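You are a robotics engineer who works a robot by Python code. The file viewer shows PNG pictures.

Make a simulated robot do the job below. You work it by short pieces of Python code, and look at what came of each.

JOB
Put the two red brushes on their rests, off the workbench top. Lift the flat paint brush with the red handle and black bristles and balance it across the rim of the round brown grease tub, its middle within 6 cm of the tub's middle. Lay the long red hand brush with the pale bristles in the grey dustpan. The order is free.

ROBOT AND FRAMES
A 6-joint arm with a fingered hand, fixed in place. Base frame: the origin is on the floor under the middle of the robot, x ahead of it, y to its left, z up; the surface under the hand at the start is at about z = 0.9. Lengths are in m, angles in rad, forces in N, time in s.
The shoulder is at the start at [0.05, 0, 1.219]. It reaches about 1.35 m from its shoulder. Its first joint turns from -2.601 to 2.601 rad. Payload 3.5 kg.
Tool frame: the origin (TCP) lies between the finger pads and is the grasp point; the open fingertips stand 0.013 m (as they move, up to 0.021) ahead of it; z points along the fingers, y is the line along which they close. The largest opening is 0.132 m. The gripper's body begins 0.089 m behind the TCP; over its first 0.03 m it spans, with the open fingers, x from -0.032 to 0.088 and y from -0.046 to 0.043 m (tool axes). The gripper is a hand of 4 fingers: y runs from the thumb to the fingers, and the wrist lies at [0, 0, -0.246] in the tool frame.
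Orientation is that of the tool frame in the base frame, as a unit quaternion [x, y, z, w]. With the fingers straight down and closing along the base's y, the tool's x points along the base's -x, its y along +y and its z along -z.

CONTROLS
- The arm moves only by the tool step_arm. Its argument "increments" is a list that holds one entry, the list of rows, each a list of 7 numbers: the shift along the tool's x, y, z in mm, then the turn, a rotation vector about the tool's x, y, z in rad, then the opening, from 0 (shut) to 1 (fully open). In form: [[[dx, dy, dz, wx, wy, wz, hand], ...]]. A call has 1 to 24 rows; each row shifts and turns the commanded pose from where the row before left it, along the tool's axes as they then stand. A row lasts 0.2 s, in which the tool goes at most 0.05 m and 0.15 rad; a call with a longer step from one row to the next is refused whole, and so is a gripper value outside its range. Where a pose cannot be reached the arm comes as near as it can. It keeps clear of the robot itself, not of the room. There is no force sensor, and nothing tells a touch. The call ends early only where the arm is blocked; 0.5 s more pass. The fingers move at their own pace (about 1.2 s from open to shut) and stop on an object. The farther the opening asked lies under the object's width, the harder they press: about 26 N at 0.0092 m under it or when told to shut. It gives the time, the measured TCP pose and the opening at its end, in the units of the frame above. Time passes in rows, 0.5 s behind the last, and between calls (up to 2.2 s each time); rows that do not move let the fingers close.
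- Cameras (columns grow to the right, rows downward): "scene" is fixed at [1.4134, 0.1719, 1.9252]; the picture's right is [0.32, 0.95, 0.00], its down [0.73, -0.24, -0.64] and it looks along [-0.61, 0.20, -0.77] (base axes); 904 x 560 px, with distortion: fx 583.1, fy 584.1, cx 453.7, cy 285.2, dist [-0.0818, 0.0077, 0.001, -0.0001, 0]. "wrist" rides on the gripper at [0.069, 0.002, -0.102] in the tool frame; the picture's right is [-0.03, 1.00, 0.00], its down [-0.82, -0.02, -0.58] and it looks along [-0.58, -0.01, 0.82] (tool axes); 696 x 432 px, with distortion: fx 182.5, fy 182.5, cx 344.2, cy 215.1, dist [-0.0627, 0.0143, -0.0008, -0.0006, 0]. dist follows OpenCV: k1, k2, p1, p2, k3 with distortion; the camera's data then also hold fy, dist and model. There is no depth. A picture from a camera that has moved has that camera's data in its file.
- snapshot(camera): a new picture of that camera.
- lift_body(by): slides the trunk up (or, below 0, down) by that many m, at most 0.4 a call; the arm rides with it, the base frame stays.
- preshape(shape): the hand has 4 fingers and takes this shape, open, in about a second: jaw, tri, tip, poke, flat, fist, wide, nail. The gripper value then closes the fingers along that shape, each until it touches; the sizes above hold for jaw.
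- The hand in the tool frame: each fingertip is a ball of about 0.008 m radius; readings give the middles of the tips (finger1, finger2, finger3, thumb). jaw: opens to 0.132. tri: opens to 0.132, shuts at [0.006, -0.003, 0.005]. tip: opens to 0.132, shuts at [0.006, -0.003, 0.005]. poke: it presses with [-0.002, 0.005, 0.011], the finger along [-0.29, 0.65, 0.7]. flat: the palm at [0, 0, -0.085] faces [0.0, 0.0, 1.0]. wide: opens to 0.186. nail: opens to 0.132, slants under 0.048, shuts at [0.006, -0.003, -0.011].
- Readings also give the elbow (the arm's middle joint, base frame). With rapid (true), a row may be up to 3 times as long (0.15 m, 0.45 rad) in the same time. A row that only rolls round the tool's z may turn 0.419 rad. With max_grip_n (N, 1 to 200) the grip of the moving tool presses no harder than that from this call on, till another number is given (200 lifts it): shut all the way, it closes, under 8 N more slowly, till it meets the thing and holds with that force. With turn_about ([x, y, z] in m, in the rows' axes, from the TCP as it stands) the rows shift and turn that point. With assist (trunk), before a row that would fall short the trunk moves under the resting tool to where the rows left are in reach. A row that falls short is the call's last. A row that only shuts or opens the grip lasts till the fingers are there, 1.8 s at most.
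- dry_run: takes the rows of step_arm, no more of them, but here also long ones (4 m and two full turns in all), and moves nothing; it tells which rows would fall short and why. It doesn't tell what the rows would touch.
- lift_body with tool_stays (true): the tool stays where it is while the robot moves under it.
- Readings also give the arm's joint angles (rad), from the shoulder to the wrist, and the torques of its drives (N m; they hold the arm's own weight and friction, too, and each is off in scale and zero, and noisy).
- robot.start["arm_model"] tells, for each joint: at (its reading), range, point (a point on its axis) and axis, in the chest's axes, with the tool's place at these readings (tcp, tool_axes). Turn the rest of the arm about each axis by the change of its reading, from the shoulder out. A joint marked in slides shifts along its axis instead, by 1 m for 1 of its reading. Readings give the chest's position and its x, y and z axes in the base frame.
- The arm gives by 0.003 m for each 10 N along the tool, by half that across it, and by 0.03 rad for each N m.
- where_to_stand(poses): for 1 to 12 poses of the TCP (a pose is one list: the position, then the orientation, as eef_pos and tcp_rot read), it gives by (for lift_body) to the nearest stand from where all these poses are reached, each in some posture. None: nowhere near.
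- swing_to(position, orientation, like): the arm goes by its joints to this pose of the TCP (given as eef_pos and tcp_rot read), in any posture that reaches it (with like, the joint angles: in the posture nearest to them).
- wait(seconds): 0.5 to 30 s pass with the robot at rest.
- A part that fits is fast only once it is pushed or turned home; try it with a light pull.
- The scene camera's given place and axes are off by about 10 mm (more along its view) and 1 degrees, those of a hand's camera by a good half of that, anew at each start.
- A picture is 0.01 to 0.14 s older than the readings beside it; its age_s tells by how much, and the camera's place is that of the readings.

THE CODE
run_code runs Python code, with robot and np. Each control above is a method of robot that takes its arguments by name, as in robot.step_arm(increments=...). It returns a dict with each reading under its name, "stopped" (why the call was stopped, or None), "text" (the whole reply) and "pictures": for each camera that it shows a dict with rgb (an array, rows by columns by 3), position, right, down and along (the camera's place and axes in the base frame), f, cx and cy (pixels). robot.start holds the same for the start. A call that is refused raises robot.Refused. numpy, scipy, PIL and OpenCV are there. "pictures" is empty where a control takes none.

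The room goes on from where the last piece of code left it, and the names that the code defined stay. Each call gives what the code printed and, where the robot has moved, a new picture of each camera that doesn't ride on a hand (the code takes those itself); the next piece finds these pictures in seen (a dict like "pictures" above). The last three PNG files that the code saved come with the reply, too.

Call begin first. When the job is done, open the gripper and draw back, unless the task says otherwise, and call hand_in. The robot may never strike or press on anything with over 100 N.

Request:
begin()

```text
The code runs in /workdir/runs/start0.
time_s: 0.0
eef_pos: [0.959, -0.1039, 0.9713]
tcp_rot: [0.0, 1.0, 0.0, 0.0]
width: 0.1321
shape: jaw
fingertips: [[0.018, 0.0747, 0.0053], [-0.0187, 0.0736, 0.0054], [-0.0179, -0.0739, 0.0043], [0.018, -0.074, 0.0056]]
joint angles: [0.115, 0.0, 0.183, 0.253, 0.0, -1.571, -1.686]
joint torques: [0.06, 0.02, -0.15, 0.01, -0.01, -0.03, -0.02]
elbow: [0.8622, -0.0953, 1.2196]
trunk travel left (down, up): [-0.884, 0.086]
chest position: [-0.0002, -0.0006, 1.2191]
chest axes: [[1.0, 0.0, 0.0], [0.0, 1.0, 0.0], [0.0, 0.0, 1.0]]
at 0 s; pictures: scene
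```

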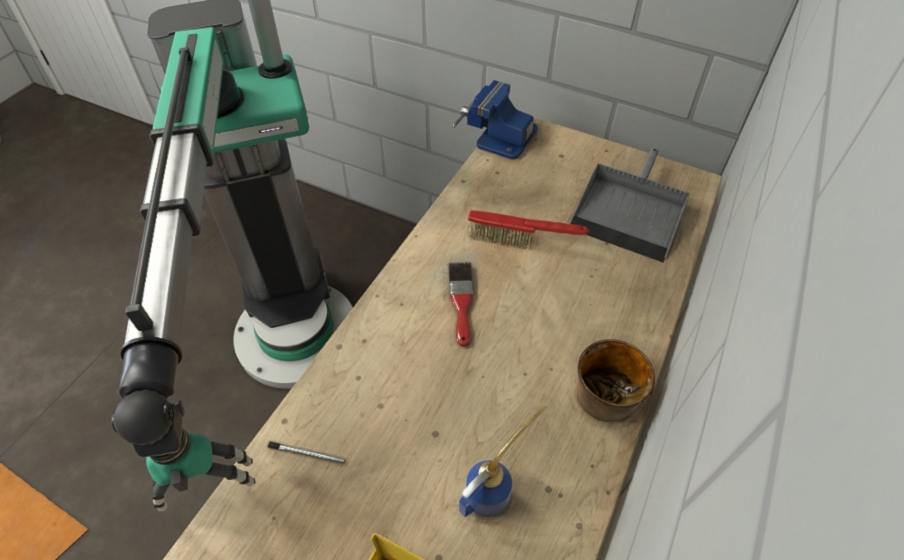

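```python
import pprint
s=robot.start
for k,v in s.items():
    if k!='pictures': print(k, v)
for k,v in s['pictures'].items():
    print(k,{a:b for a,b in v.items() if a!='rgb'})
from PIL import Image
r=robot.snapshot(camera='wrist')
w=r['pictures']['wrist']
print({a:b for a,b in w.items() if a!='rgb'})
Image.fromarray(w['rgb']).resize((1392,864),Image.LANCZOS).save('w.png')
im=s['pictures']['scene']['rgb']
Image.fromarray(im[130:440,420:740]).resize((1280,1240),Image.LANCZOS).save('s.png')
```

```text
stopped None
text time_s: 0.0
eef_pos: [0.959, -0.1039, 0.9713]
tcp_rot: [0.0, 1.0, 0.0, 0.0]
width: 0.1321
shape: jaw
fingertips: [[0.018, 0.0747, 0.0053], [-0.0187, 0.0736, 0.0054], [-0.0179, -0.0739, 0.0043], [0.018, -0.074, 0.0056]]
joint angles: [0.115, 0.0, 0.183, 0.253, 0.0, -1.571, -1.686]
joint torques: [0.06, 0.02, -0.15, 0.01, -0.01, -0.03, -0.02]
elbow: [0.8622, -0.0953, 1.2196]
trunk travel left (down, up): [-0.884, 0.086]
chest position: [-0.0002, -0.0006, 1.2191]
chest axes: [[1.0, 0.0, 0.0], [0.0, 1.0, 0.0], [0.0, 0.0, 1.0]]
time_s 0.0
eef_pos [0.959, -0.1039, 0.9713]
tcp_rot [0.0, 1.0, 0.0, 0.0]
width 0.1321
shape jaw
fingertips [[0.018, 0.0747, 0.0053], [-0.0187, 0.0736, 0.0054], [-0.0179, -0.0739, 0.0043], [0.018, -0.074, 0.0056]]
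joint angles [0.115, 0.0, 0.183, 0.253, 0.0, -1.571, -1.686]
joint torques [0.06, 0.02, -0.15, 0.01, -0.01, -0.03, -0.02]
elbow [0.8622, -0.0953, 1.2196]
trunk travel left (down, up) [-0.884, 0.086]
chest position [-0.0002, -0.0006, 1.2191]
chest axes [[1.0, 0.0, 0.0], [0.0, 1.0, 0.0], [0.0, 0.0, 1.0]]
arm_model {'at': [0.11449, 0.0, 0.18291, 0.25237, -0.00017, -1.5708, -1.68529], 'range': [[-2.56563, 2.56563], [0.0, 0.0], [0.0, 0.31416], [0.0, 0.31416], [-2.86234, 2.86234], [-2.00713, 2.00713], [-3.00197, 3.00197]], 'point': [[0.05, 0.0, -0.11], [0.05, 0.0, 0.0], [0.5893, -0.0621, 0.0], [0.8599, -0.0932, 0.0], [0.8599, -0.0932, 0.0], [0.9593, -0.1046, 0.0], [0.9593, -0.1046, -0.065]], 'axis': [[0.0, 0.0, -1.0], [0.0, 0.0, 0.0], [0.9935, -0.1143, 0.0], [0.9935, -0.1143, 0.0], [0.9935, -0.1143, 0.0], [-0.1143, -0.9934, 0.0001], [0.0, -0.0001, -1.0]], 'slides': [False, False, True, True, False, False, False], 'tcp': [0.9593, -0.1046, -0.2464], 'tool_axes': [[-1.0, 0.0, 0.0], [0.0, 1.0, -0.0001], [0.0, -0.0001, -1.0]]}
scene {'position': array([1.4134, 0.1719, 1.9252]), 'right': array([0.3187, 0.9479, 0.    ]), 'down': array([ 0.7273, -0.2445, -0.6412]), 'along': array([-0.6078,  0.2044, -0.7673]), 'f': 583.1, 'cx': 453.7, 'cy': 285.2, 'fy': 584.1, 'dist': array([-0.0818,  0.0077,  0.001 , -0.0001,  0.    ]), 'model': 'radial', 'age_s': 0.094}
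wrist {'position': array([ 0.8887, -0.1016,  1.0746]), 'right': array([0.026 , 0.9997, 0.0013]), 'down': array([ 0.8149, -0.0219,  0.5792]), 'along': array([ 0.5791, -0.014 , -0.8151]), 'f': 182.5, 'cx': 344.2, 'cy': 215.1, 'fy': 182.5, 'dist': array([-0.0627,  0.0143, -0.0008, -0.0006,  0.    ]), 'model': 'radial', 'age_s': 0.039}
{'position': array([ 0.8887, -0.1016,  1.0746]), 'right': array([0.026 , 0.9997, 0.0013]), 'down': array([ 0.8149, -0.0219,  0.5792]), 'along': array([ 0.5791, -0.014 , -0.8151]), 'f': 182.5, 'cx': 344.2, 'cy': 215.1, 'fy': 182.5, 'dist': array([-0.0627,  0.0143, -0.0008, -0.0006,  0.    ]), 'model': 'radial', 'age_s': 0.039}
at 0 s; pictures: w.png, s.png
```

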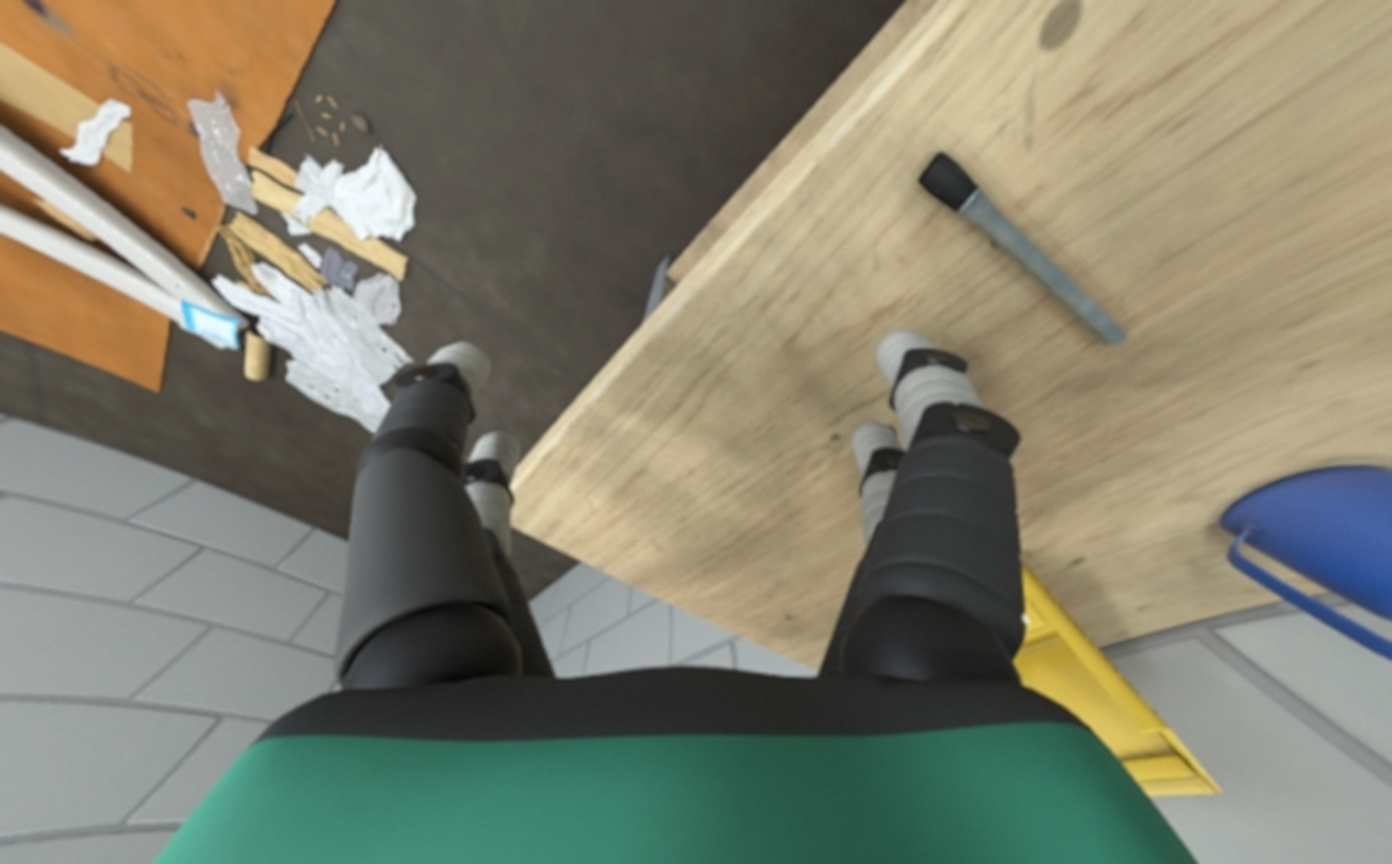

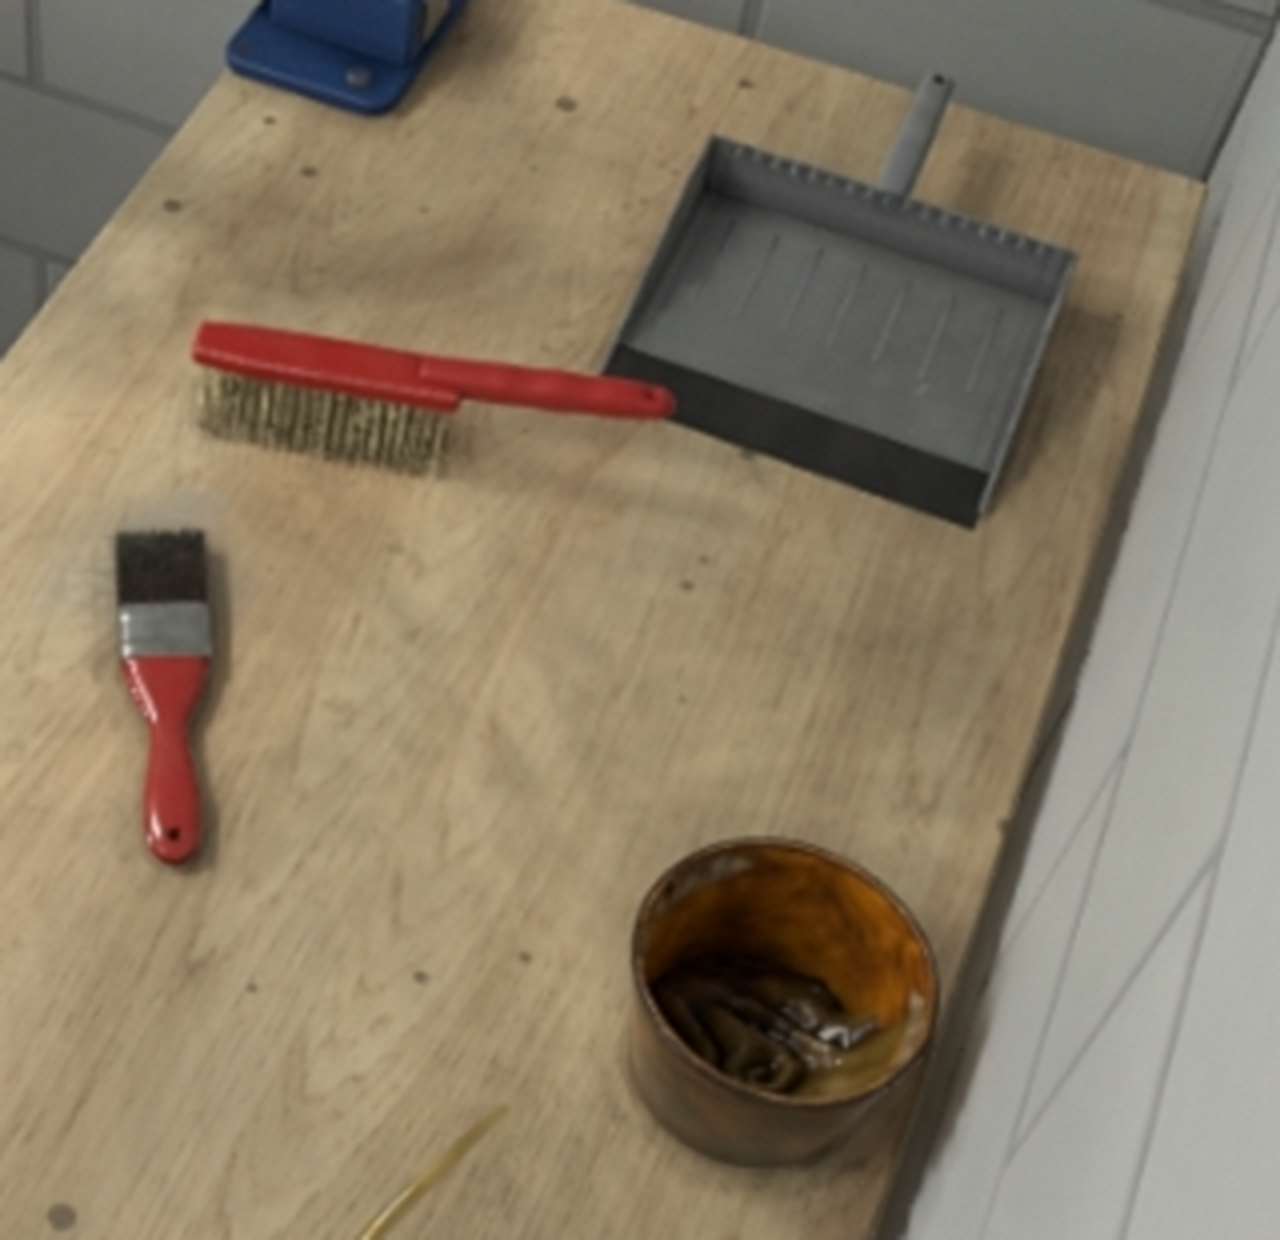

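```python
import cv2
from scipy.spatial.transform import Rotation as Rot, Slerp
np.set_printoptions(precision=4,suppress=True)
def Kof(c): return np.array([[c['f'],0,c['cx']],[0,c.get('fy',c['f']),c['cy']],[0,0,1.]])
def Rof(c): return np.array([c['right'],c['down'],c['along']]).T
def ray(c,uv):
    p=cv2.undistortPointsIter(np.array(uv,float).reshape(-1,1,2),Kof(c),np.array(c['dist'],float),None,None,(3,100,1e-9)).reshape(2)
    d=Rof(c)@np.array([p[0],p[1],1]); return np.array(c['position']),d/np.linalg.norm(d)
def onz(c,uv,z):
    o,d=ray(c,uv); return o+d*(z-o[2])/d[2]
def proj(c,P):
    P=np.array(P,float).reshape(-1,3); Q=(P-c['position'])@Rof(c)
    return cv2.projectPoints(Q,np.zeros(3),np.zeros(3),Kof(c),np.array(c['dist'],float))[0].reshape(-1,2)
def tri(*obs):
    A=np.zeros((3,3));b=np.zeros(3);rs=[]
    for c,uv in obs:
        o,d=ray(c,uv);M=np.eye(3)-np.outer(d,d);A+=M;b+=M@o;rs.append((o,M))
    P=np.linalg.solve(A,b); return P,[round(float(np.linalg.norm(M@(P-o))),4) for o,M in rs]
S0=robot.start['pictures']['scene']; W0=w
def z4(u,v): return (420+(u+.5)/4-.5,130+(v+.5)/4-.5)
for n,uv,z in [('pb bristle L',z4(116,535),.905),('pb bristle R',z4(203,532),.905),('pb end',z4(172,862),.905),
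 ('hb head end',z4(200,335),.96),('hb handle end',z4(675,402),.96),('hb br1',z4(200,432),.9),('hb br2',z4(445,476),.9),
 ('dp lipL',z4(603,385),.9),('dp lipR',z4(975,527),.9),('dp backL',z4(715,188),.9),('dp backR',z4(1050,300),.9),
 ('tub rim c',z4(787,970),1.0),('tub rim L',z4(635,950),1.0),('tub rim R',z4(938,995),1.0),('tub bottom front',z4(760,1165),.9),
 ('corner',(720,175),.9),('wall',(600,558),.9),('front',(165,558),.9),('front2',(470,150),.9),('oil',(487,495),.92),('vise',(505,140),.9)]:
    print(n,onz(S0,uv,z))
print(tri((S0,(270,443)),(W0,(465,81))))
print(tri((S0,(344,461)),(W0,(558,169))))
print(tri((S0,(435,434)),(W0,(530,11))))
```

```text
pb bristle L [0.5381 0.4536 0.905 ]
pb bristle R [0.5522 0.503  0.905 ]
pb end [0.7665 0.4092 0.905 ]
hb head end [0.4477 0.5371 0.96  ]
hb handle end [0.5899 0.7836 0.96  ]
hb br1 [0.4694 0.5307 0.9   ]
hb br2 [0.5516 0.659  0.9   ]
dp lipL [0.5107 0.7852 0.9   ]
dp lipR [0.6909 0.9458 0.9   ]
dp backL [0.3606 0.9442 0.9   ]
dp backR [0.531  1.1035 0.9   ]
tub rim c [0.975  0.6373 1.    ]
tub rim L [0.9422 0.575  1.    ]
tub rim R [1.0099 0.6975 1.    ]
tub bottom front [1.0211 0.6222 0.9   ]
corner [0.4585 1.2769 0.9   ]
wall [1.2427 0.488  0.9   ]
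front [ 1.0149 -0.2102  0.9   ]
front2 [0.1395 0.6494 0.9   ]
oil [1.0861 0.3432 0.92  ]
vise [0.1268 0.7623 0.9   ]
(array([ 0.8775, -0.0089,  0.9195]), [0.0092, 0.0092])
(array([0.9496, 0.1154, 0.9117]), [0.0079, 0.0079])
(array([0.7388, 0.3455, 0.466 ]), [0.002, 0.002])
at 0 s; pictures: none, as the robot has not moved
```

```python
ST={'r':robot.start,'g':1.0}
def pose():
    r=ST['r']; return np.array(r['eef_pos'],float),Rot.from_quat(r['tcp_rot'])
def Rdown(yaw):
    # yaw=0: tool x=-X, y=+Y
    return Rot.from_euler('z',yaw)*Rot.from_quat([0,1,0,0])
def rows_to(p0,R0,p1,R1,g,step=0.03,rs=0.12,nmin=1):
    ang=(R0.inv()*R1).magnitude()
    n=int(max(nmin,np.ceil(np.linalg.norm(p1-p0)/step),np.ceil(ang/rs)))
    rv=(R0.inv()*R1).as_rotvec()/n
    rows=[];R=R0
    for i in range(n):
        d=R.inv().apply((p1-p0)/n)*1000
        rows.append([*map(float,d),*map(float,rv),float(g)]); R=R*Rot.from_rotvec(rv)
    return rows
def show(r):
    print('t',r.get('time_s'),'pos',r['eef_pos'],'rot',r['tcp_rot'],'w',r['width'],'J',r['joint angles'],'trunk',r['trunk travel left (down, up)'],'stopped',r['stopped'])
p,R=pose()
for tgt in [p+[0,0,.03],p+[0,0,.08],p+[0,0,-.04],np.array([.7,-.05,.98])]:
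    r=robot.dry_run(increments=[rows_to(p,R,tgt,R,1)]); print(tgt,r['text'],'\n')
for P in [[.975,.637,1.03],[.95,.62,1.03],[.52,.945,.97],[.65,.45,.905]]:
    print(P,robot.where_to_stand(poses=[P+list(Rdown(0.5).as_quat())])['text'])
```

```text
[ 0.959  -0.1039  1.0013] would fall short: row 1, 2 (row 1: the arm can't take that pose from this posture; short by 0.015 m and 0.0 rad; no clear posture reaches the last pose from here; with assist the robot looks for a place from which the rows are in reach)
fingertips at the last pose, as now bent (base frame): [[0.941, -0.031, 0.998], [0.977, -0.031, 0.998], [0.977, -0.179, 0.998], [0.941, -0.179, 0.998]] 

[ 0.959  -0.1039  1.0513] would fall short: row 1, 2, 3 (row 1: the arm can't take that pose from this posture; short by 0.027 m and 0.0 rad; no clear posture reaches the last pose from here; with assist the robot looks for a place from which the rows are in reach)
fingertips at the last pose, as now bent (base frame): [[0.941, -0.031, 1.048], [0.977, -0.031, 1.048], [0.977, -0.179, 1.048], [0.941, -0.179, 1.048]] 

[ 0.959  -0.1039  0.9313] would fall short: row 1, 2 (row 1: the arm can't take that pose from this posture; short by 0.02 m and 0.0 rad; no clear posture reaches the last pose from here; with assist the robot looks for a place from which the rows are in reach)
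fingertips at the last pose, as now bent (base frame): [[0.941, -0.031, 0.928], [0.977, -0.031, 0.928], [0.977, -0.179, 0.928], [0.941, -0.179, 0.928]] 

[ 0.7  -0.05  0.98] would fall short: row 3, 6, 9 (row 3: the arm can't take that pose from this posture; short by 0.02 m and 0.0 rad; no clear posture reaches the last pose from here; it does with the tool turned by [-0.262, 0.0, 0.0] rad about the base axes; with assist the robot looks for a place from which the rows are in reach)
fingertips at the last pose, as now bent (base frame): [[0.682, 0.023, 0.977], [0.718, 0.023, 0.977], [0.718, -0.125, 0.977], [0.682, -0.125, 0.977]] 

[0.975, 0.637, 1.03] by: None
[0.95, 0.62, 1.03] by: None
[0.52, 0.945, 0.97] by: None
[0.65, 0.45, 0.905] by: None
at 0 s; pictures: scene
```

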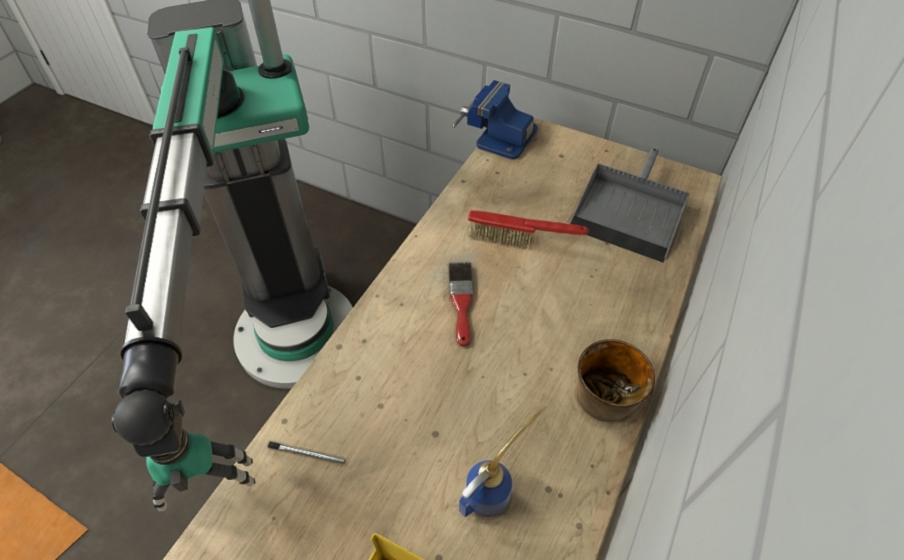

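```python
def upd(r):
    ST['r']=r; return r
def lift(by,**k):
    r=upd(robot.lift_body(by=float(by),**k)); show(r); return r
def run(rows,**k):
    r=None
    for i in range(0,len(rows),24):
        r=upd(robot.step_arm(increments=[rows[i:i+24]],**k))
        if r['stopped']: print('STOPPED',r['text']); break
    show(r); return r
def goxy(x,y,yaw=None,g=None,step=0.03,rs=0.12,dry=False,**k):
    p,R=pose()
    if g is not None: ST['g']=g
    R1=R if yaw is None else Rdown(yaw)
    rows=rows_to(p,R,np.array([x,y,p[2]]),R1,ST['g'],step,rs)
    if dry: print(robot.dry_run(increments=[rows[:24]])['text']); return
    return run(rows,**k)
PICS={}
def snap(name,cam='wrist',scale=2,save=True):
    c=robot.snapshot(camera=cam)['pictures'][cam]; c['tcp']=pose(); PICS[name]=c
    if save:
        im=Image.fromarray(c['rgb']); im.resize((im.width*scale,im.height*scale),Image.BICUBIC).save(name+'.png')
    return c
r=lift(0.08); print(r['text'])
goxy(.75,0.0,0.0)
snap('a1')
```

```text
t 1.4 pos [0.9597, -0.1034, 1.0525] rot [0.0, 1.0, 0.0, 0.0] w 0.1321 J [0.113, 0.0, 0.183, 0.253, 0.0, -1.571, -1.684] trunk [-0.964, 0.006] stopped None
time_s: 1.4
eef_pos: [0.9597, -0.1034, 1.0525]
tcp_rot: [0.0, 1.0, 0.0, 0.0]
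width: 0.1321
shape: jaw
fingertips: [[0.018, 0.0747, 0.0053], [-0.0187, 0.0736, 0.0054], [-0.0179, -0.0739, 0.0043], [0.018, -0.074, 0.0056]]
joint angles: [0.113, 0.0, 0.183, 0.253, 0.0, -1.571, -1.684]
joint torques: [0.05, 0.04, 0.22, 0.09, -0.01, -0.05, -0.02]
elbow: [0.8571, -0.0925, 1.301]
trunk travel left (down, up): [-0.964, 0.006]
chest position: [0.0009, -0.0, 1.3]
chest axes: [[1.0, 0.0, -0.0001], [0.0, 1.0, 0.0], [0.0001, 0.0, 1.0]]
t 3.5 pos [0.7502, 0.0011, 1.0534] rot [0.0, 1.0, 0.0, 0.001] w 0.1321 J [0.0, 0.0, 0.077, 0.143, -0.002, -1.569, -1.569] trunk [-0.964, 0.006] stopped None
at 3 s; pictures: scene, a1.png
```

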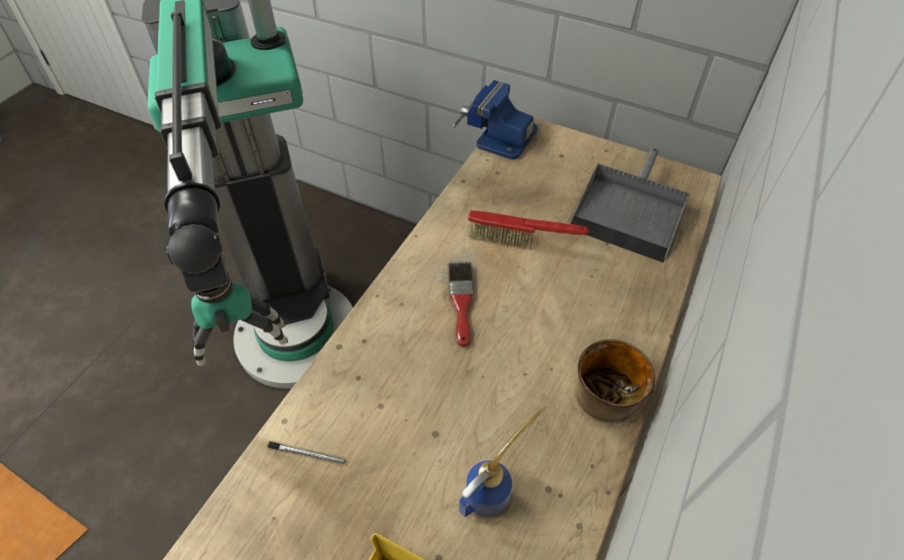

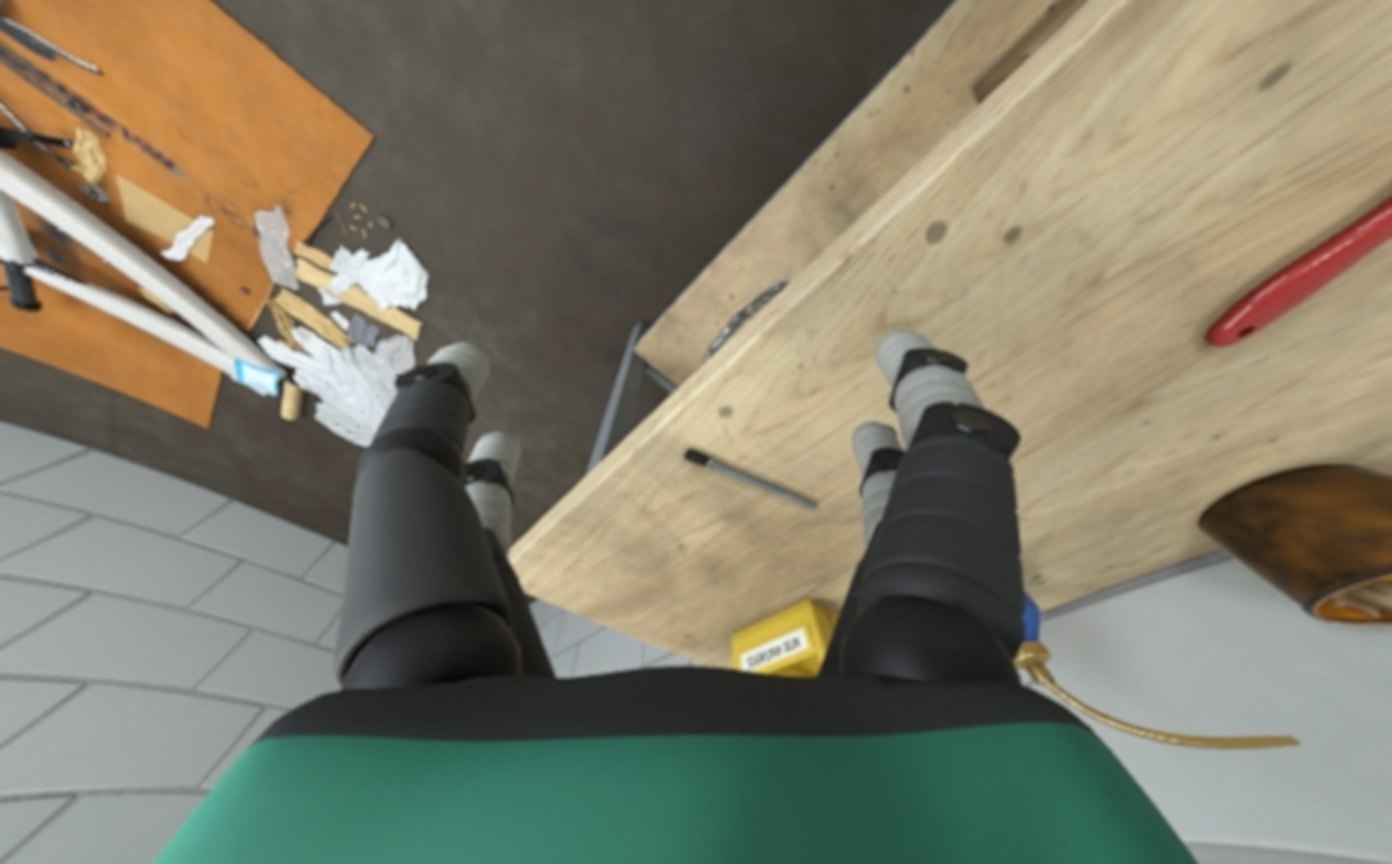

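```python
snap('s1','scene',save=False)
goxy(.72,.25,0.0); snap('a2'); snap('s2','scene',save=False)
goxy(.64,.44,-0.25); snap('a3'); snap('s3','scene',save=False)
goxy(.80,.52,0.55); snap('a4'); snap('s4','scene',save=False)
```

```text
t 5.7 pos [0.7179, 0.2481, 1.0523] rot [0.0, 1.0, 0.0, 0.0] w 0.1321 J [-0.356, 0.0, 0.086, 0.147, -0.002, -1.571, -1.215] trunk [-0.964, 0.006] stopped None
t 7.5 pos [0.6399, 0.4407, 1.053] rot [0.127, 0.992, -0.003, -0.001] w 0.1321 J [-0.641, 0.0, 0.099, 0.157, 0.0, -1.574, -0.677] trunk [-0.964, 0.006] stopped None
t 9.4 pos [0.8006, 0.5199, 1.0537] rot [-0.273, 0.962, 0.002, -0.001] w 0.1321 J [-0.604, 0.0, 0.19, 0.244, 0.007, -1.573, -1.52] trunk [-0.964, 0.006] stopped None
at 9 s; pictures: scene, a2.png, a3.png, a4.png
```

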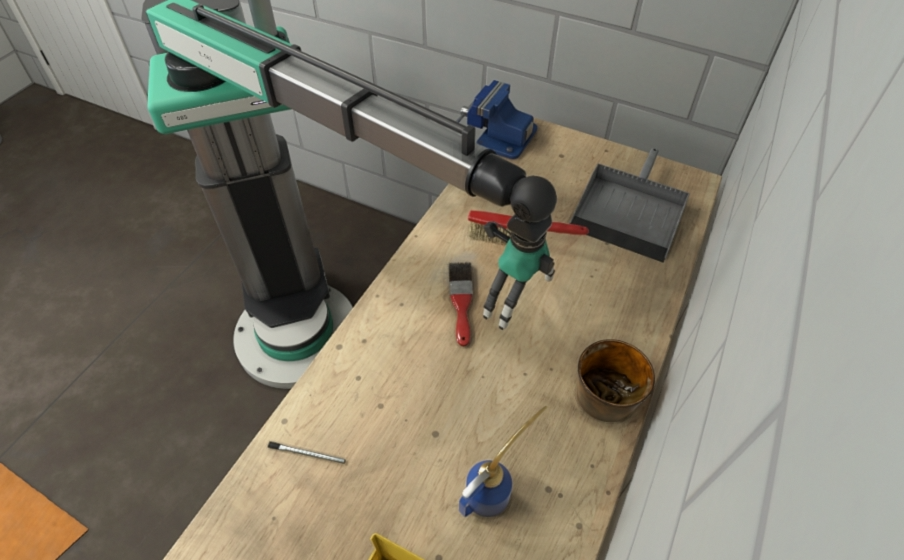

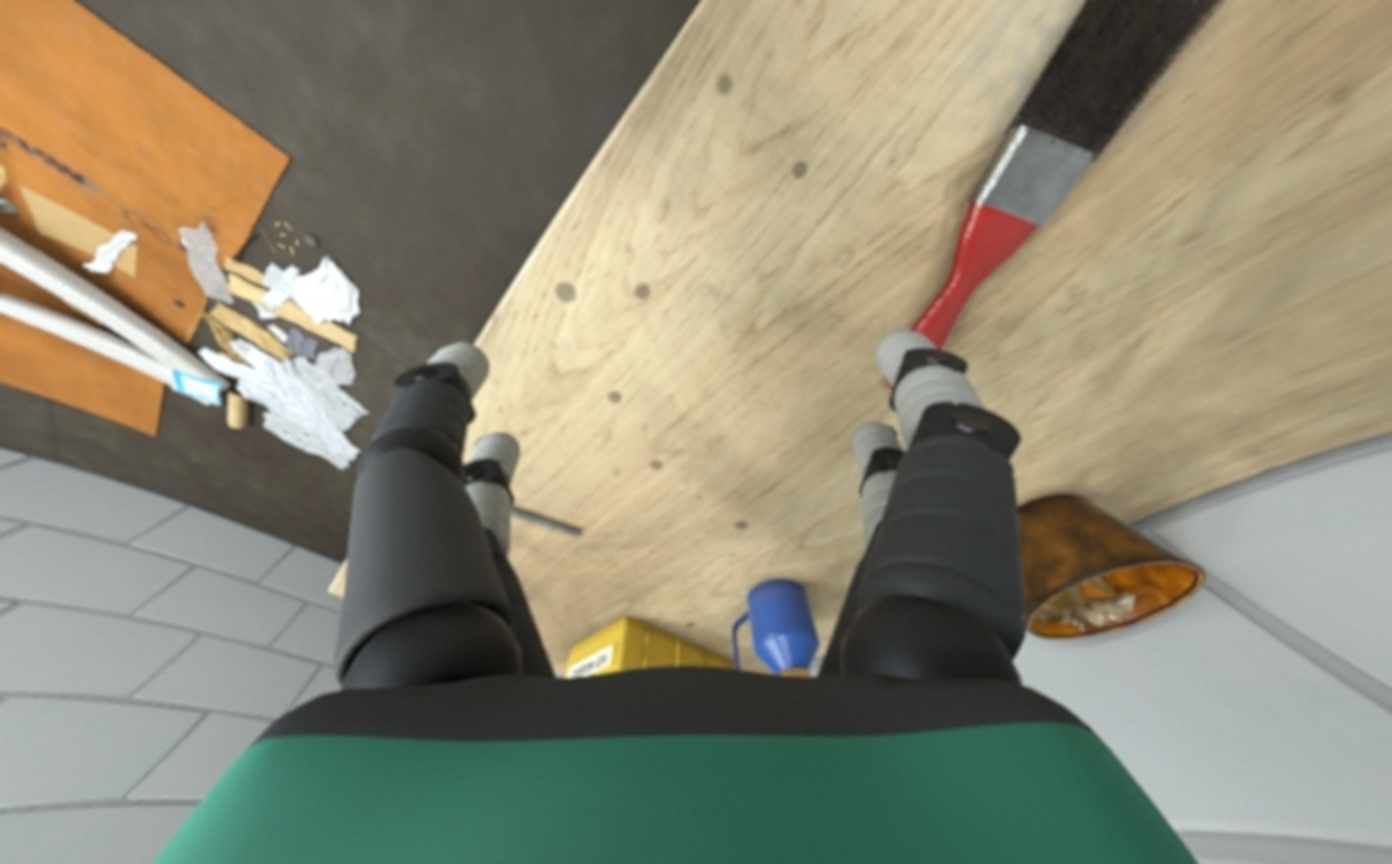

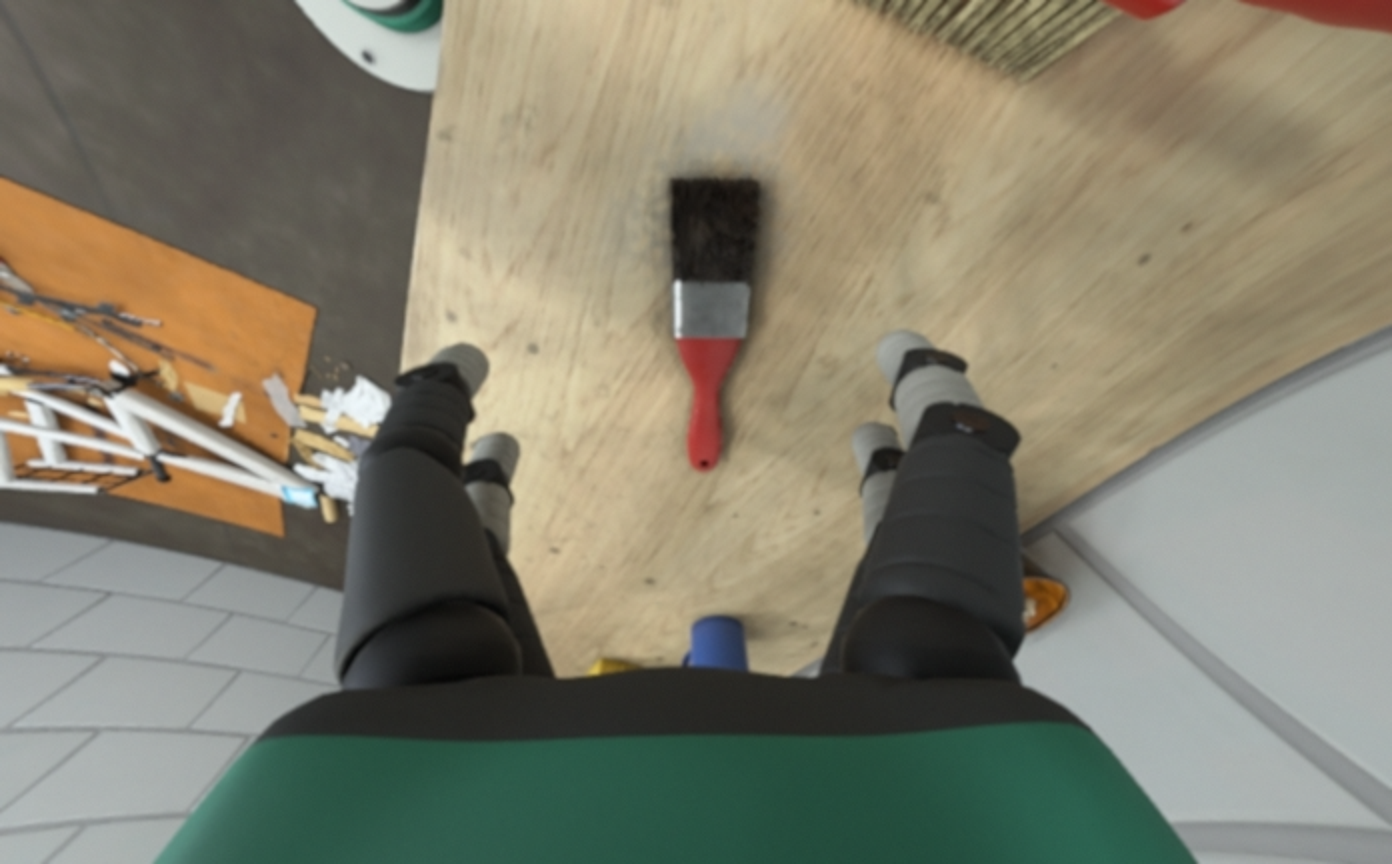

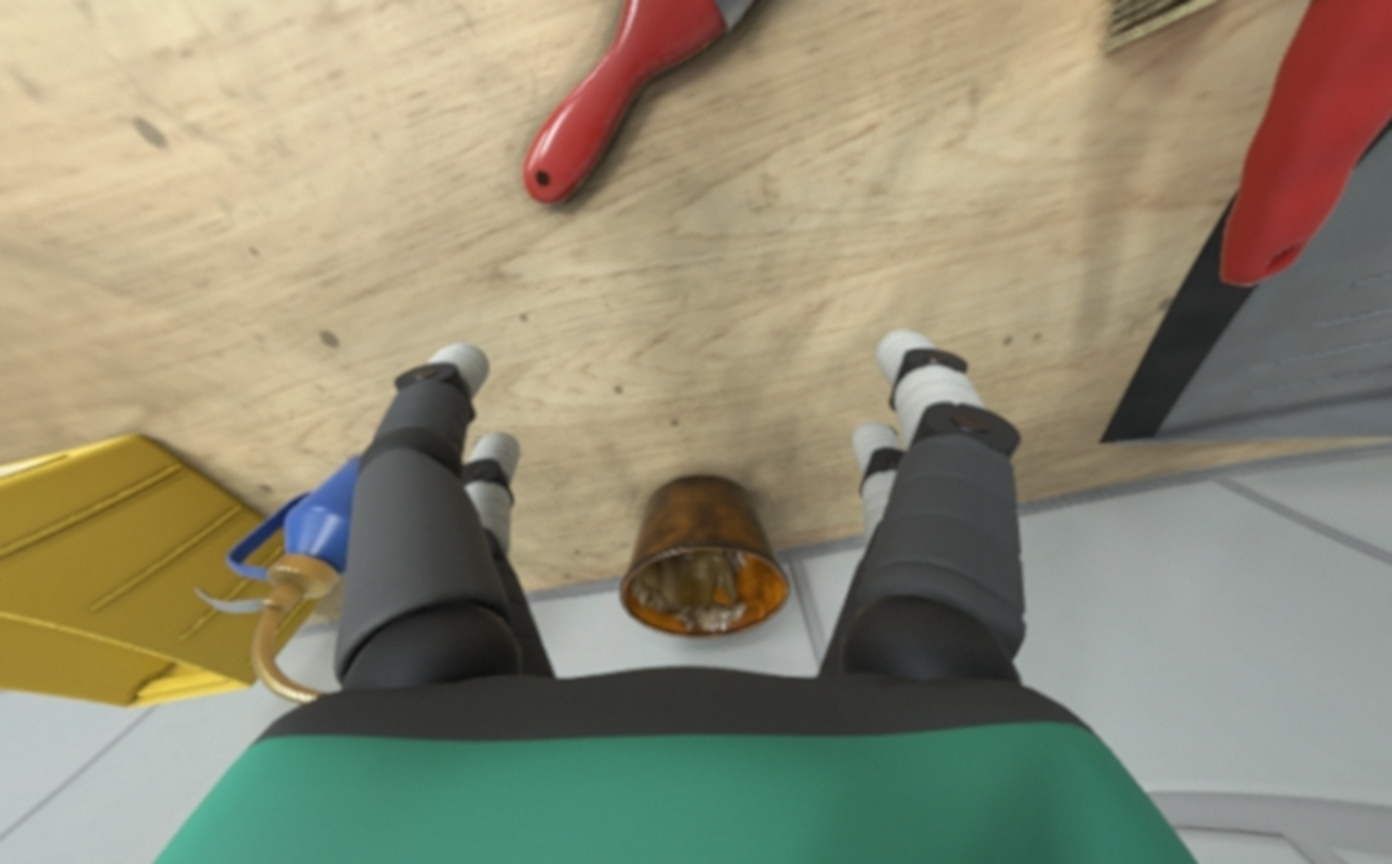

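```python
goxy(.70,.66,1.0); snap('a5'); snap('s5','scene',save=False)
goxy(.52,.66,1.05); snap('a6'); snap('s6','scene',save=False)
goxy(.52,.88,1.05); snap('a7'); snap('s7','scene',save=False)
```

```text
t 11.7 pos [0.7013, 0.6589, 1.0526] rot [-0.481, 0.877, -0.002, 0.001] w 0.1321 J [-0.791, 0.0, 0.197, 0.25, -0.003, -1.569, -1.784] trunk [-0.964, 0.006] stopped None
t 13.7 pos [0.5189, 0.6608, 1.0527] rot [-0.498, 0.867, 0.004, 0.001] w 0.1321 J [-0.951, 0.0, 0.14, 0.188, 0.007, -1.564, -1.663] trunk [-0.964, 0.006] stopped None
t 15.8 pos [0.5195, 0.8799, 1.0528] rot [-0.501, 0.865, -0.001, 0.0] w 0.1321 J [-1.082, 0.0, 0.236, 0.283, -0.002, -1.571, -1.539] trunk [-0.964, 0.006] stopped None
at 16 s; pictures: scene, a5.png, a6.png, a7.png
```

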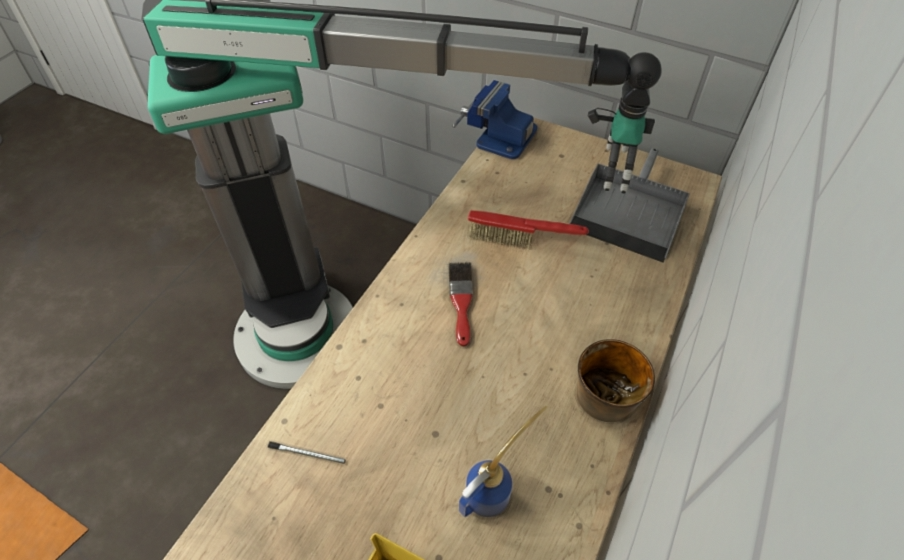

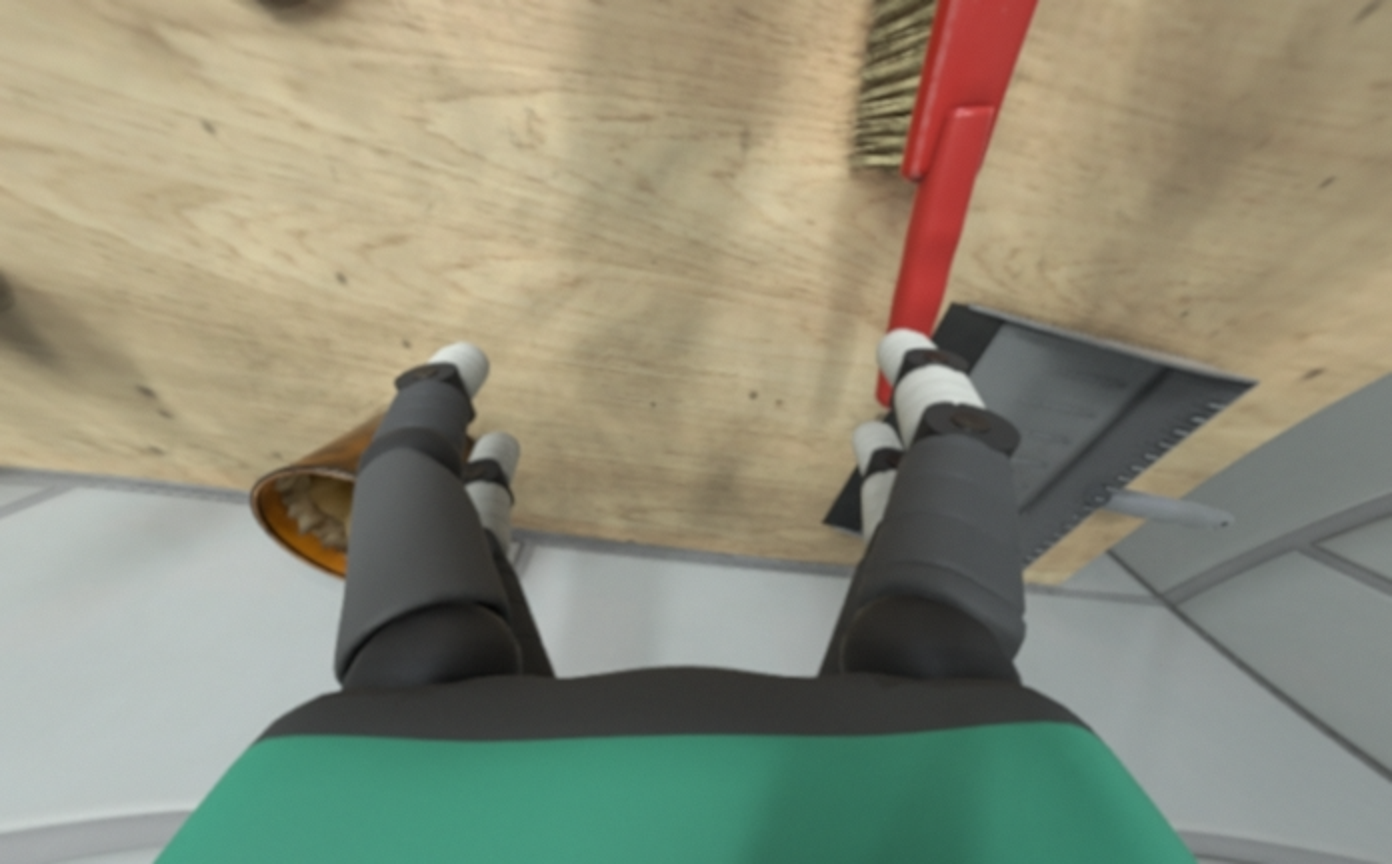

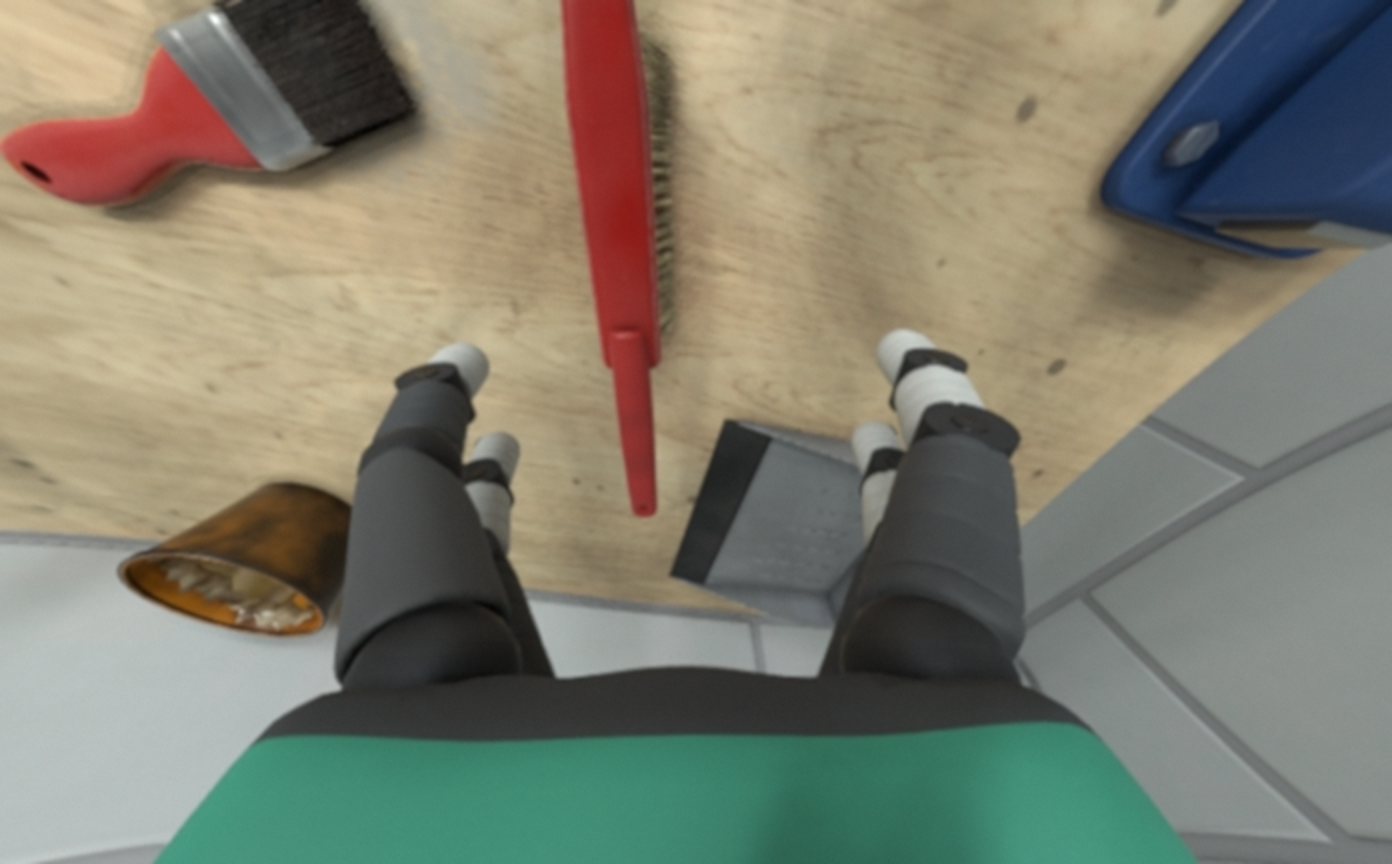

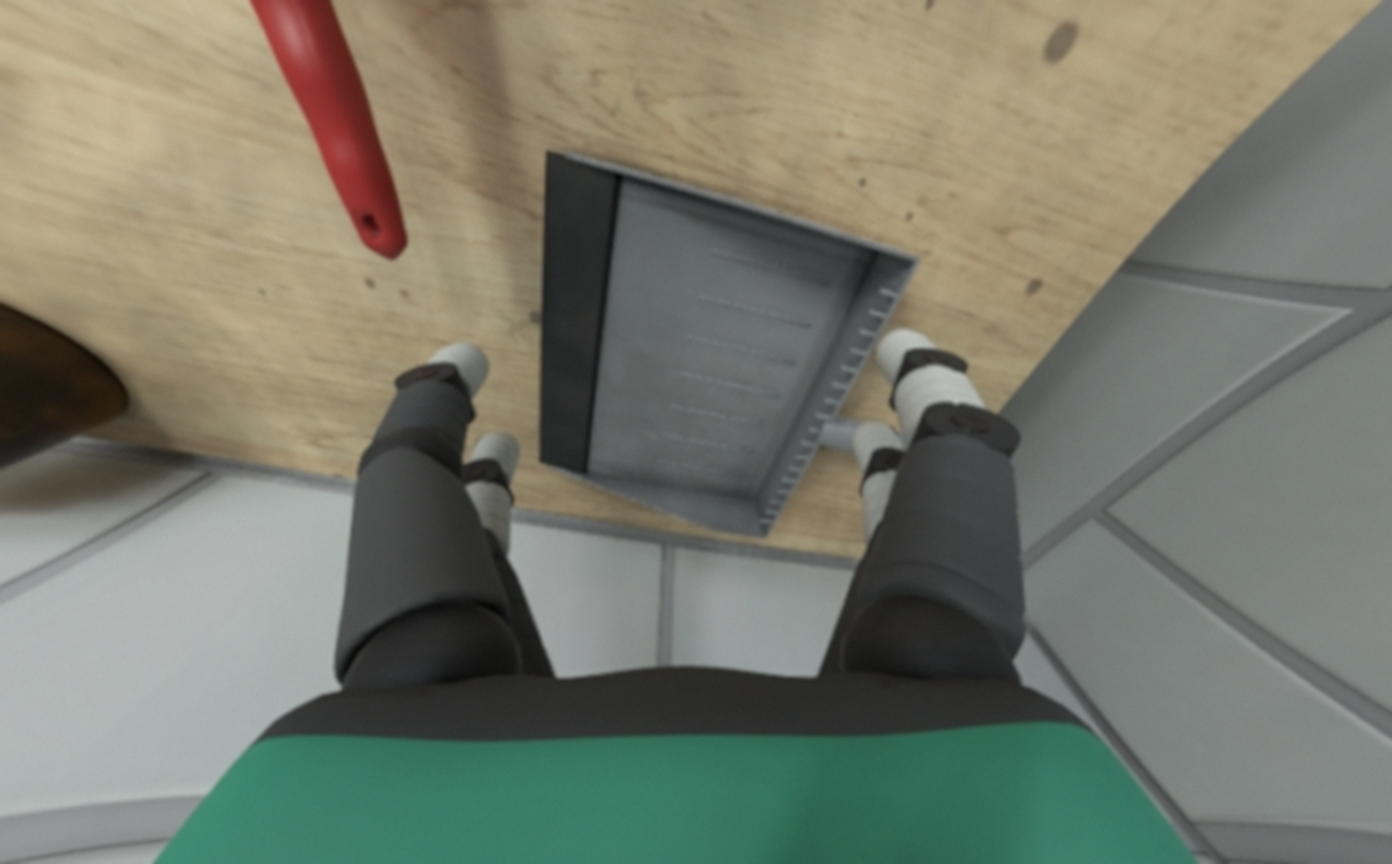

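```python
PICS['a0']=W0; W0['tcp']=(np.array(robot.start['eef_pos']),Rot.from_quat(robot.start['tcp_rot'])); PICS['s0']=S0
def h(u,v): return ((u+.5)/2-.5,(v+.5)/2-.5)
kn={'a0':[(1060,22),(835,437)],
'a1':[(936,232),(1012,235),(1274,75),(726,411)],
'a2':[(566,292),(642,291),(724,84),(799,169),(615,397),(656,465),(741,525)],
'a3':[(452,317),(533,349),(554,550),(650,581),(1143,259),(1187,227),(735,515),(817,513),(446,133)],
'a4':[(149,131),(329,339),(523,317),(618,389),(674,422),(1008,341),(1038,337),(254,251)],
'a5':[(208,126),(341,278),(406,344),(753,395),(779,403),(653,404),(1313,374),(1327,182),(146,392)],
'a6':[(1026,108),(1166,5),(1056,367),(1038,473),(941,262),(576,482),(981,352)],
'a7':[(1060,42),(1034,287),(862,182),(909,216),(370,284),(405,294),(263,291)]}
for k,l in kn.items():
    for uv in l:
        P=onz(PICS[k],h(*uv),.9); print(k,uv,P[:2],proj(S0,P)[0].round(0))
im=np.mean([PICS[k]['rgb'].astype(float) for k in ['s0','s1']],0).astype(np.uint8)
Image.fromarray(im[280:560,240:640]).resize((1600,1120),Image.BICUBIC).save('s.png')
```

```text
a0 (1060, 22) [0.8461 0.0261] [287. 432.]
a0 (835, 437) [ 1.0198 -0.0169] [278. 527.]
a1 (936, 232) [0.7088 0.1589] [340. 356.]
a1 (1012, 235) [0.7102 0.2101] [364. 350.]
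a1 (1274, 75) [0.6427 0.3051] [399. 314.]
a1 (726, 411) [0.8408 0.0292] [288. 429.]
a2 (566, 292) [0.7081 0.1639] [342. 355.]
a2 (642, 291) [0.7091 0.2157] [367. 349.]
a2 (724, 84) [0.6032 0.2685] [379. 305.]
a2 (799, 169) [0.6416 0.3129] [403. 313.]
a2 (615, 397) [0.791  0.1862] [362. 385.]
a2 (656, 465) [0.8632 0.2137] [384. 412.]
a2 (741, 525) [0.9482 0.2966] [438. 438.]
a3 (452, 317) [0.6035 0.2725] [381. 305.]
a3 (533, 349) [0.6424 0.3174] [405. 313.]
a3 (554, 550) [0.8635 0.2165] [385. 412.]
a3 (650, 581) [0.9491 0.3016] [440. 438.]
a3 (1143, 259) [0.6936 0.7427] [589. 283.]
a3 (1187, 227) [0.6797 0.761 ] [593. 277.]
a3 (735, 515) [0.8603 0.4256] [486. 381.]
a3 (817, 513) [0.881  0.5074] [527. 378.]
a3 (446, 133) [0.5118 0.3338] [397. 269.]
a4 (149, 131) [0.8703 0.2145] [385. 415.]
a4 (329, 339) [0.959  0.2993] [441. 443.]
a4 (523, 317) [0.8694 0.4257] [487. 385.]
a4 (618, 389) [0.8888 0.5084] [529. 381.]
a4 (674, 422) [0.8941 0.5621] [554. 376.]
a4 (1008, 341) [0.7012 0.7461] [591. 285.]
a4 (1038, 337) [0.6866 0.7639] [595. 278.]
a4 (254, 251) [0.9146 0.2543] [411. 429.]
a5 (208, 126) [0.8723 0.4263] [488. 386.]
a5 (341, 278) [0.8923 0.5095] [530. 382.]
a5 (406, 344) [0.8979 0.5642] [556. 377.]
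a5 (753, 395) [0.7022 0.749 ] [593. 285.]
a5 (779, 403) [0.6881 0.7673] [597. 278.]
a5 (653, 404) [0.7739 0.7114] [593. 313.]
a5 (1313, 374) [0.3175 0.9816] [603. 165.]
a5 (1327, 182) [0.354  0.8095] [553. 185.]
a5 (146, 392) [1.1281 0.4596] [556. 500.]
a6 (1026, 108) [0.3037 0.6701] [498. 184.]
a6 (1166, 5) [0.2475 0.6647] [488. 172.]
a6 (1056, 367) [0.2908 0.8608] [560. 167.]
a6 (1038, 473) [0.3067 0.9868] [603. 162.]
a6 (941, 262) [0.3605 0.7289] [526. 193.]
a6 (576, 482) [0.6995 0.7523] [594. 284.]
a6 (981, 352) [0.3446 0.8135] [553. 183.]
a7 (1060, 42) [0.291  0.8672] [562. 167.]
a7 (1034, 287) [0.3077 0.9953] [606. 162.]
a7 (862, 182) [0.3957 0.8744] [581. 190.]
a7 (909, 216) [0.3755 0.9067] [589. 183.]
a7 (370, 284) [0.7011 0.7542] [595. 284.]
a7 (405, 294) [0.6858 0.7721] [598. 277.]
a7 (263, 291) [0.7726 0.7145] [593. 312.]
at 16 s; pictures: s.png
```

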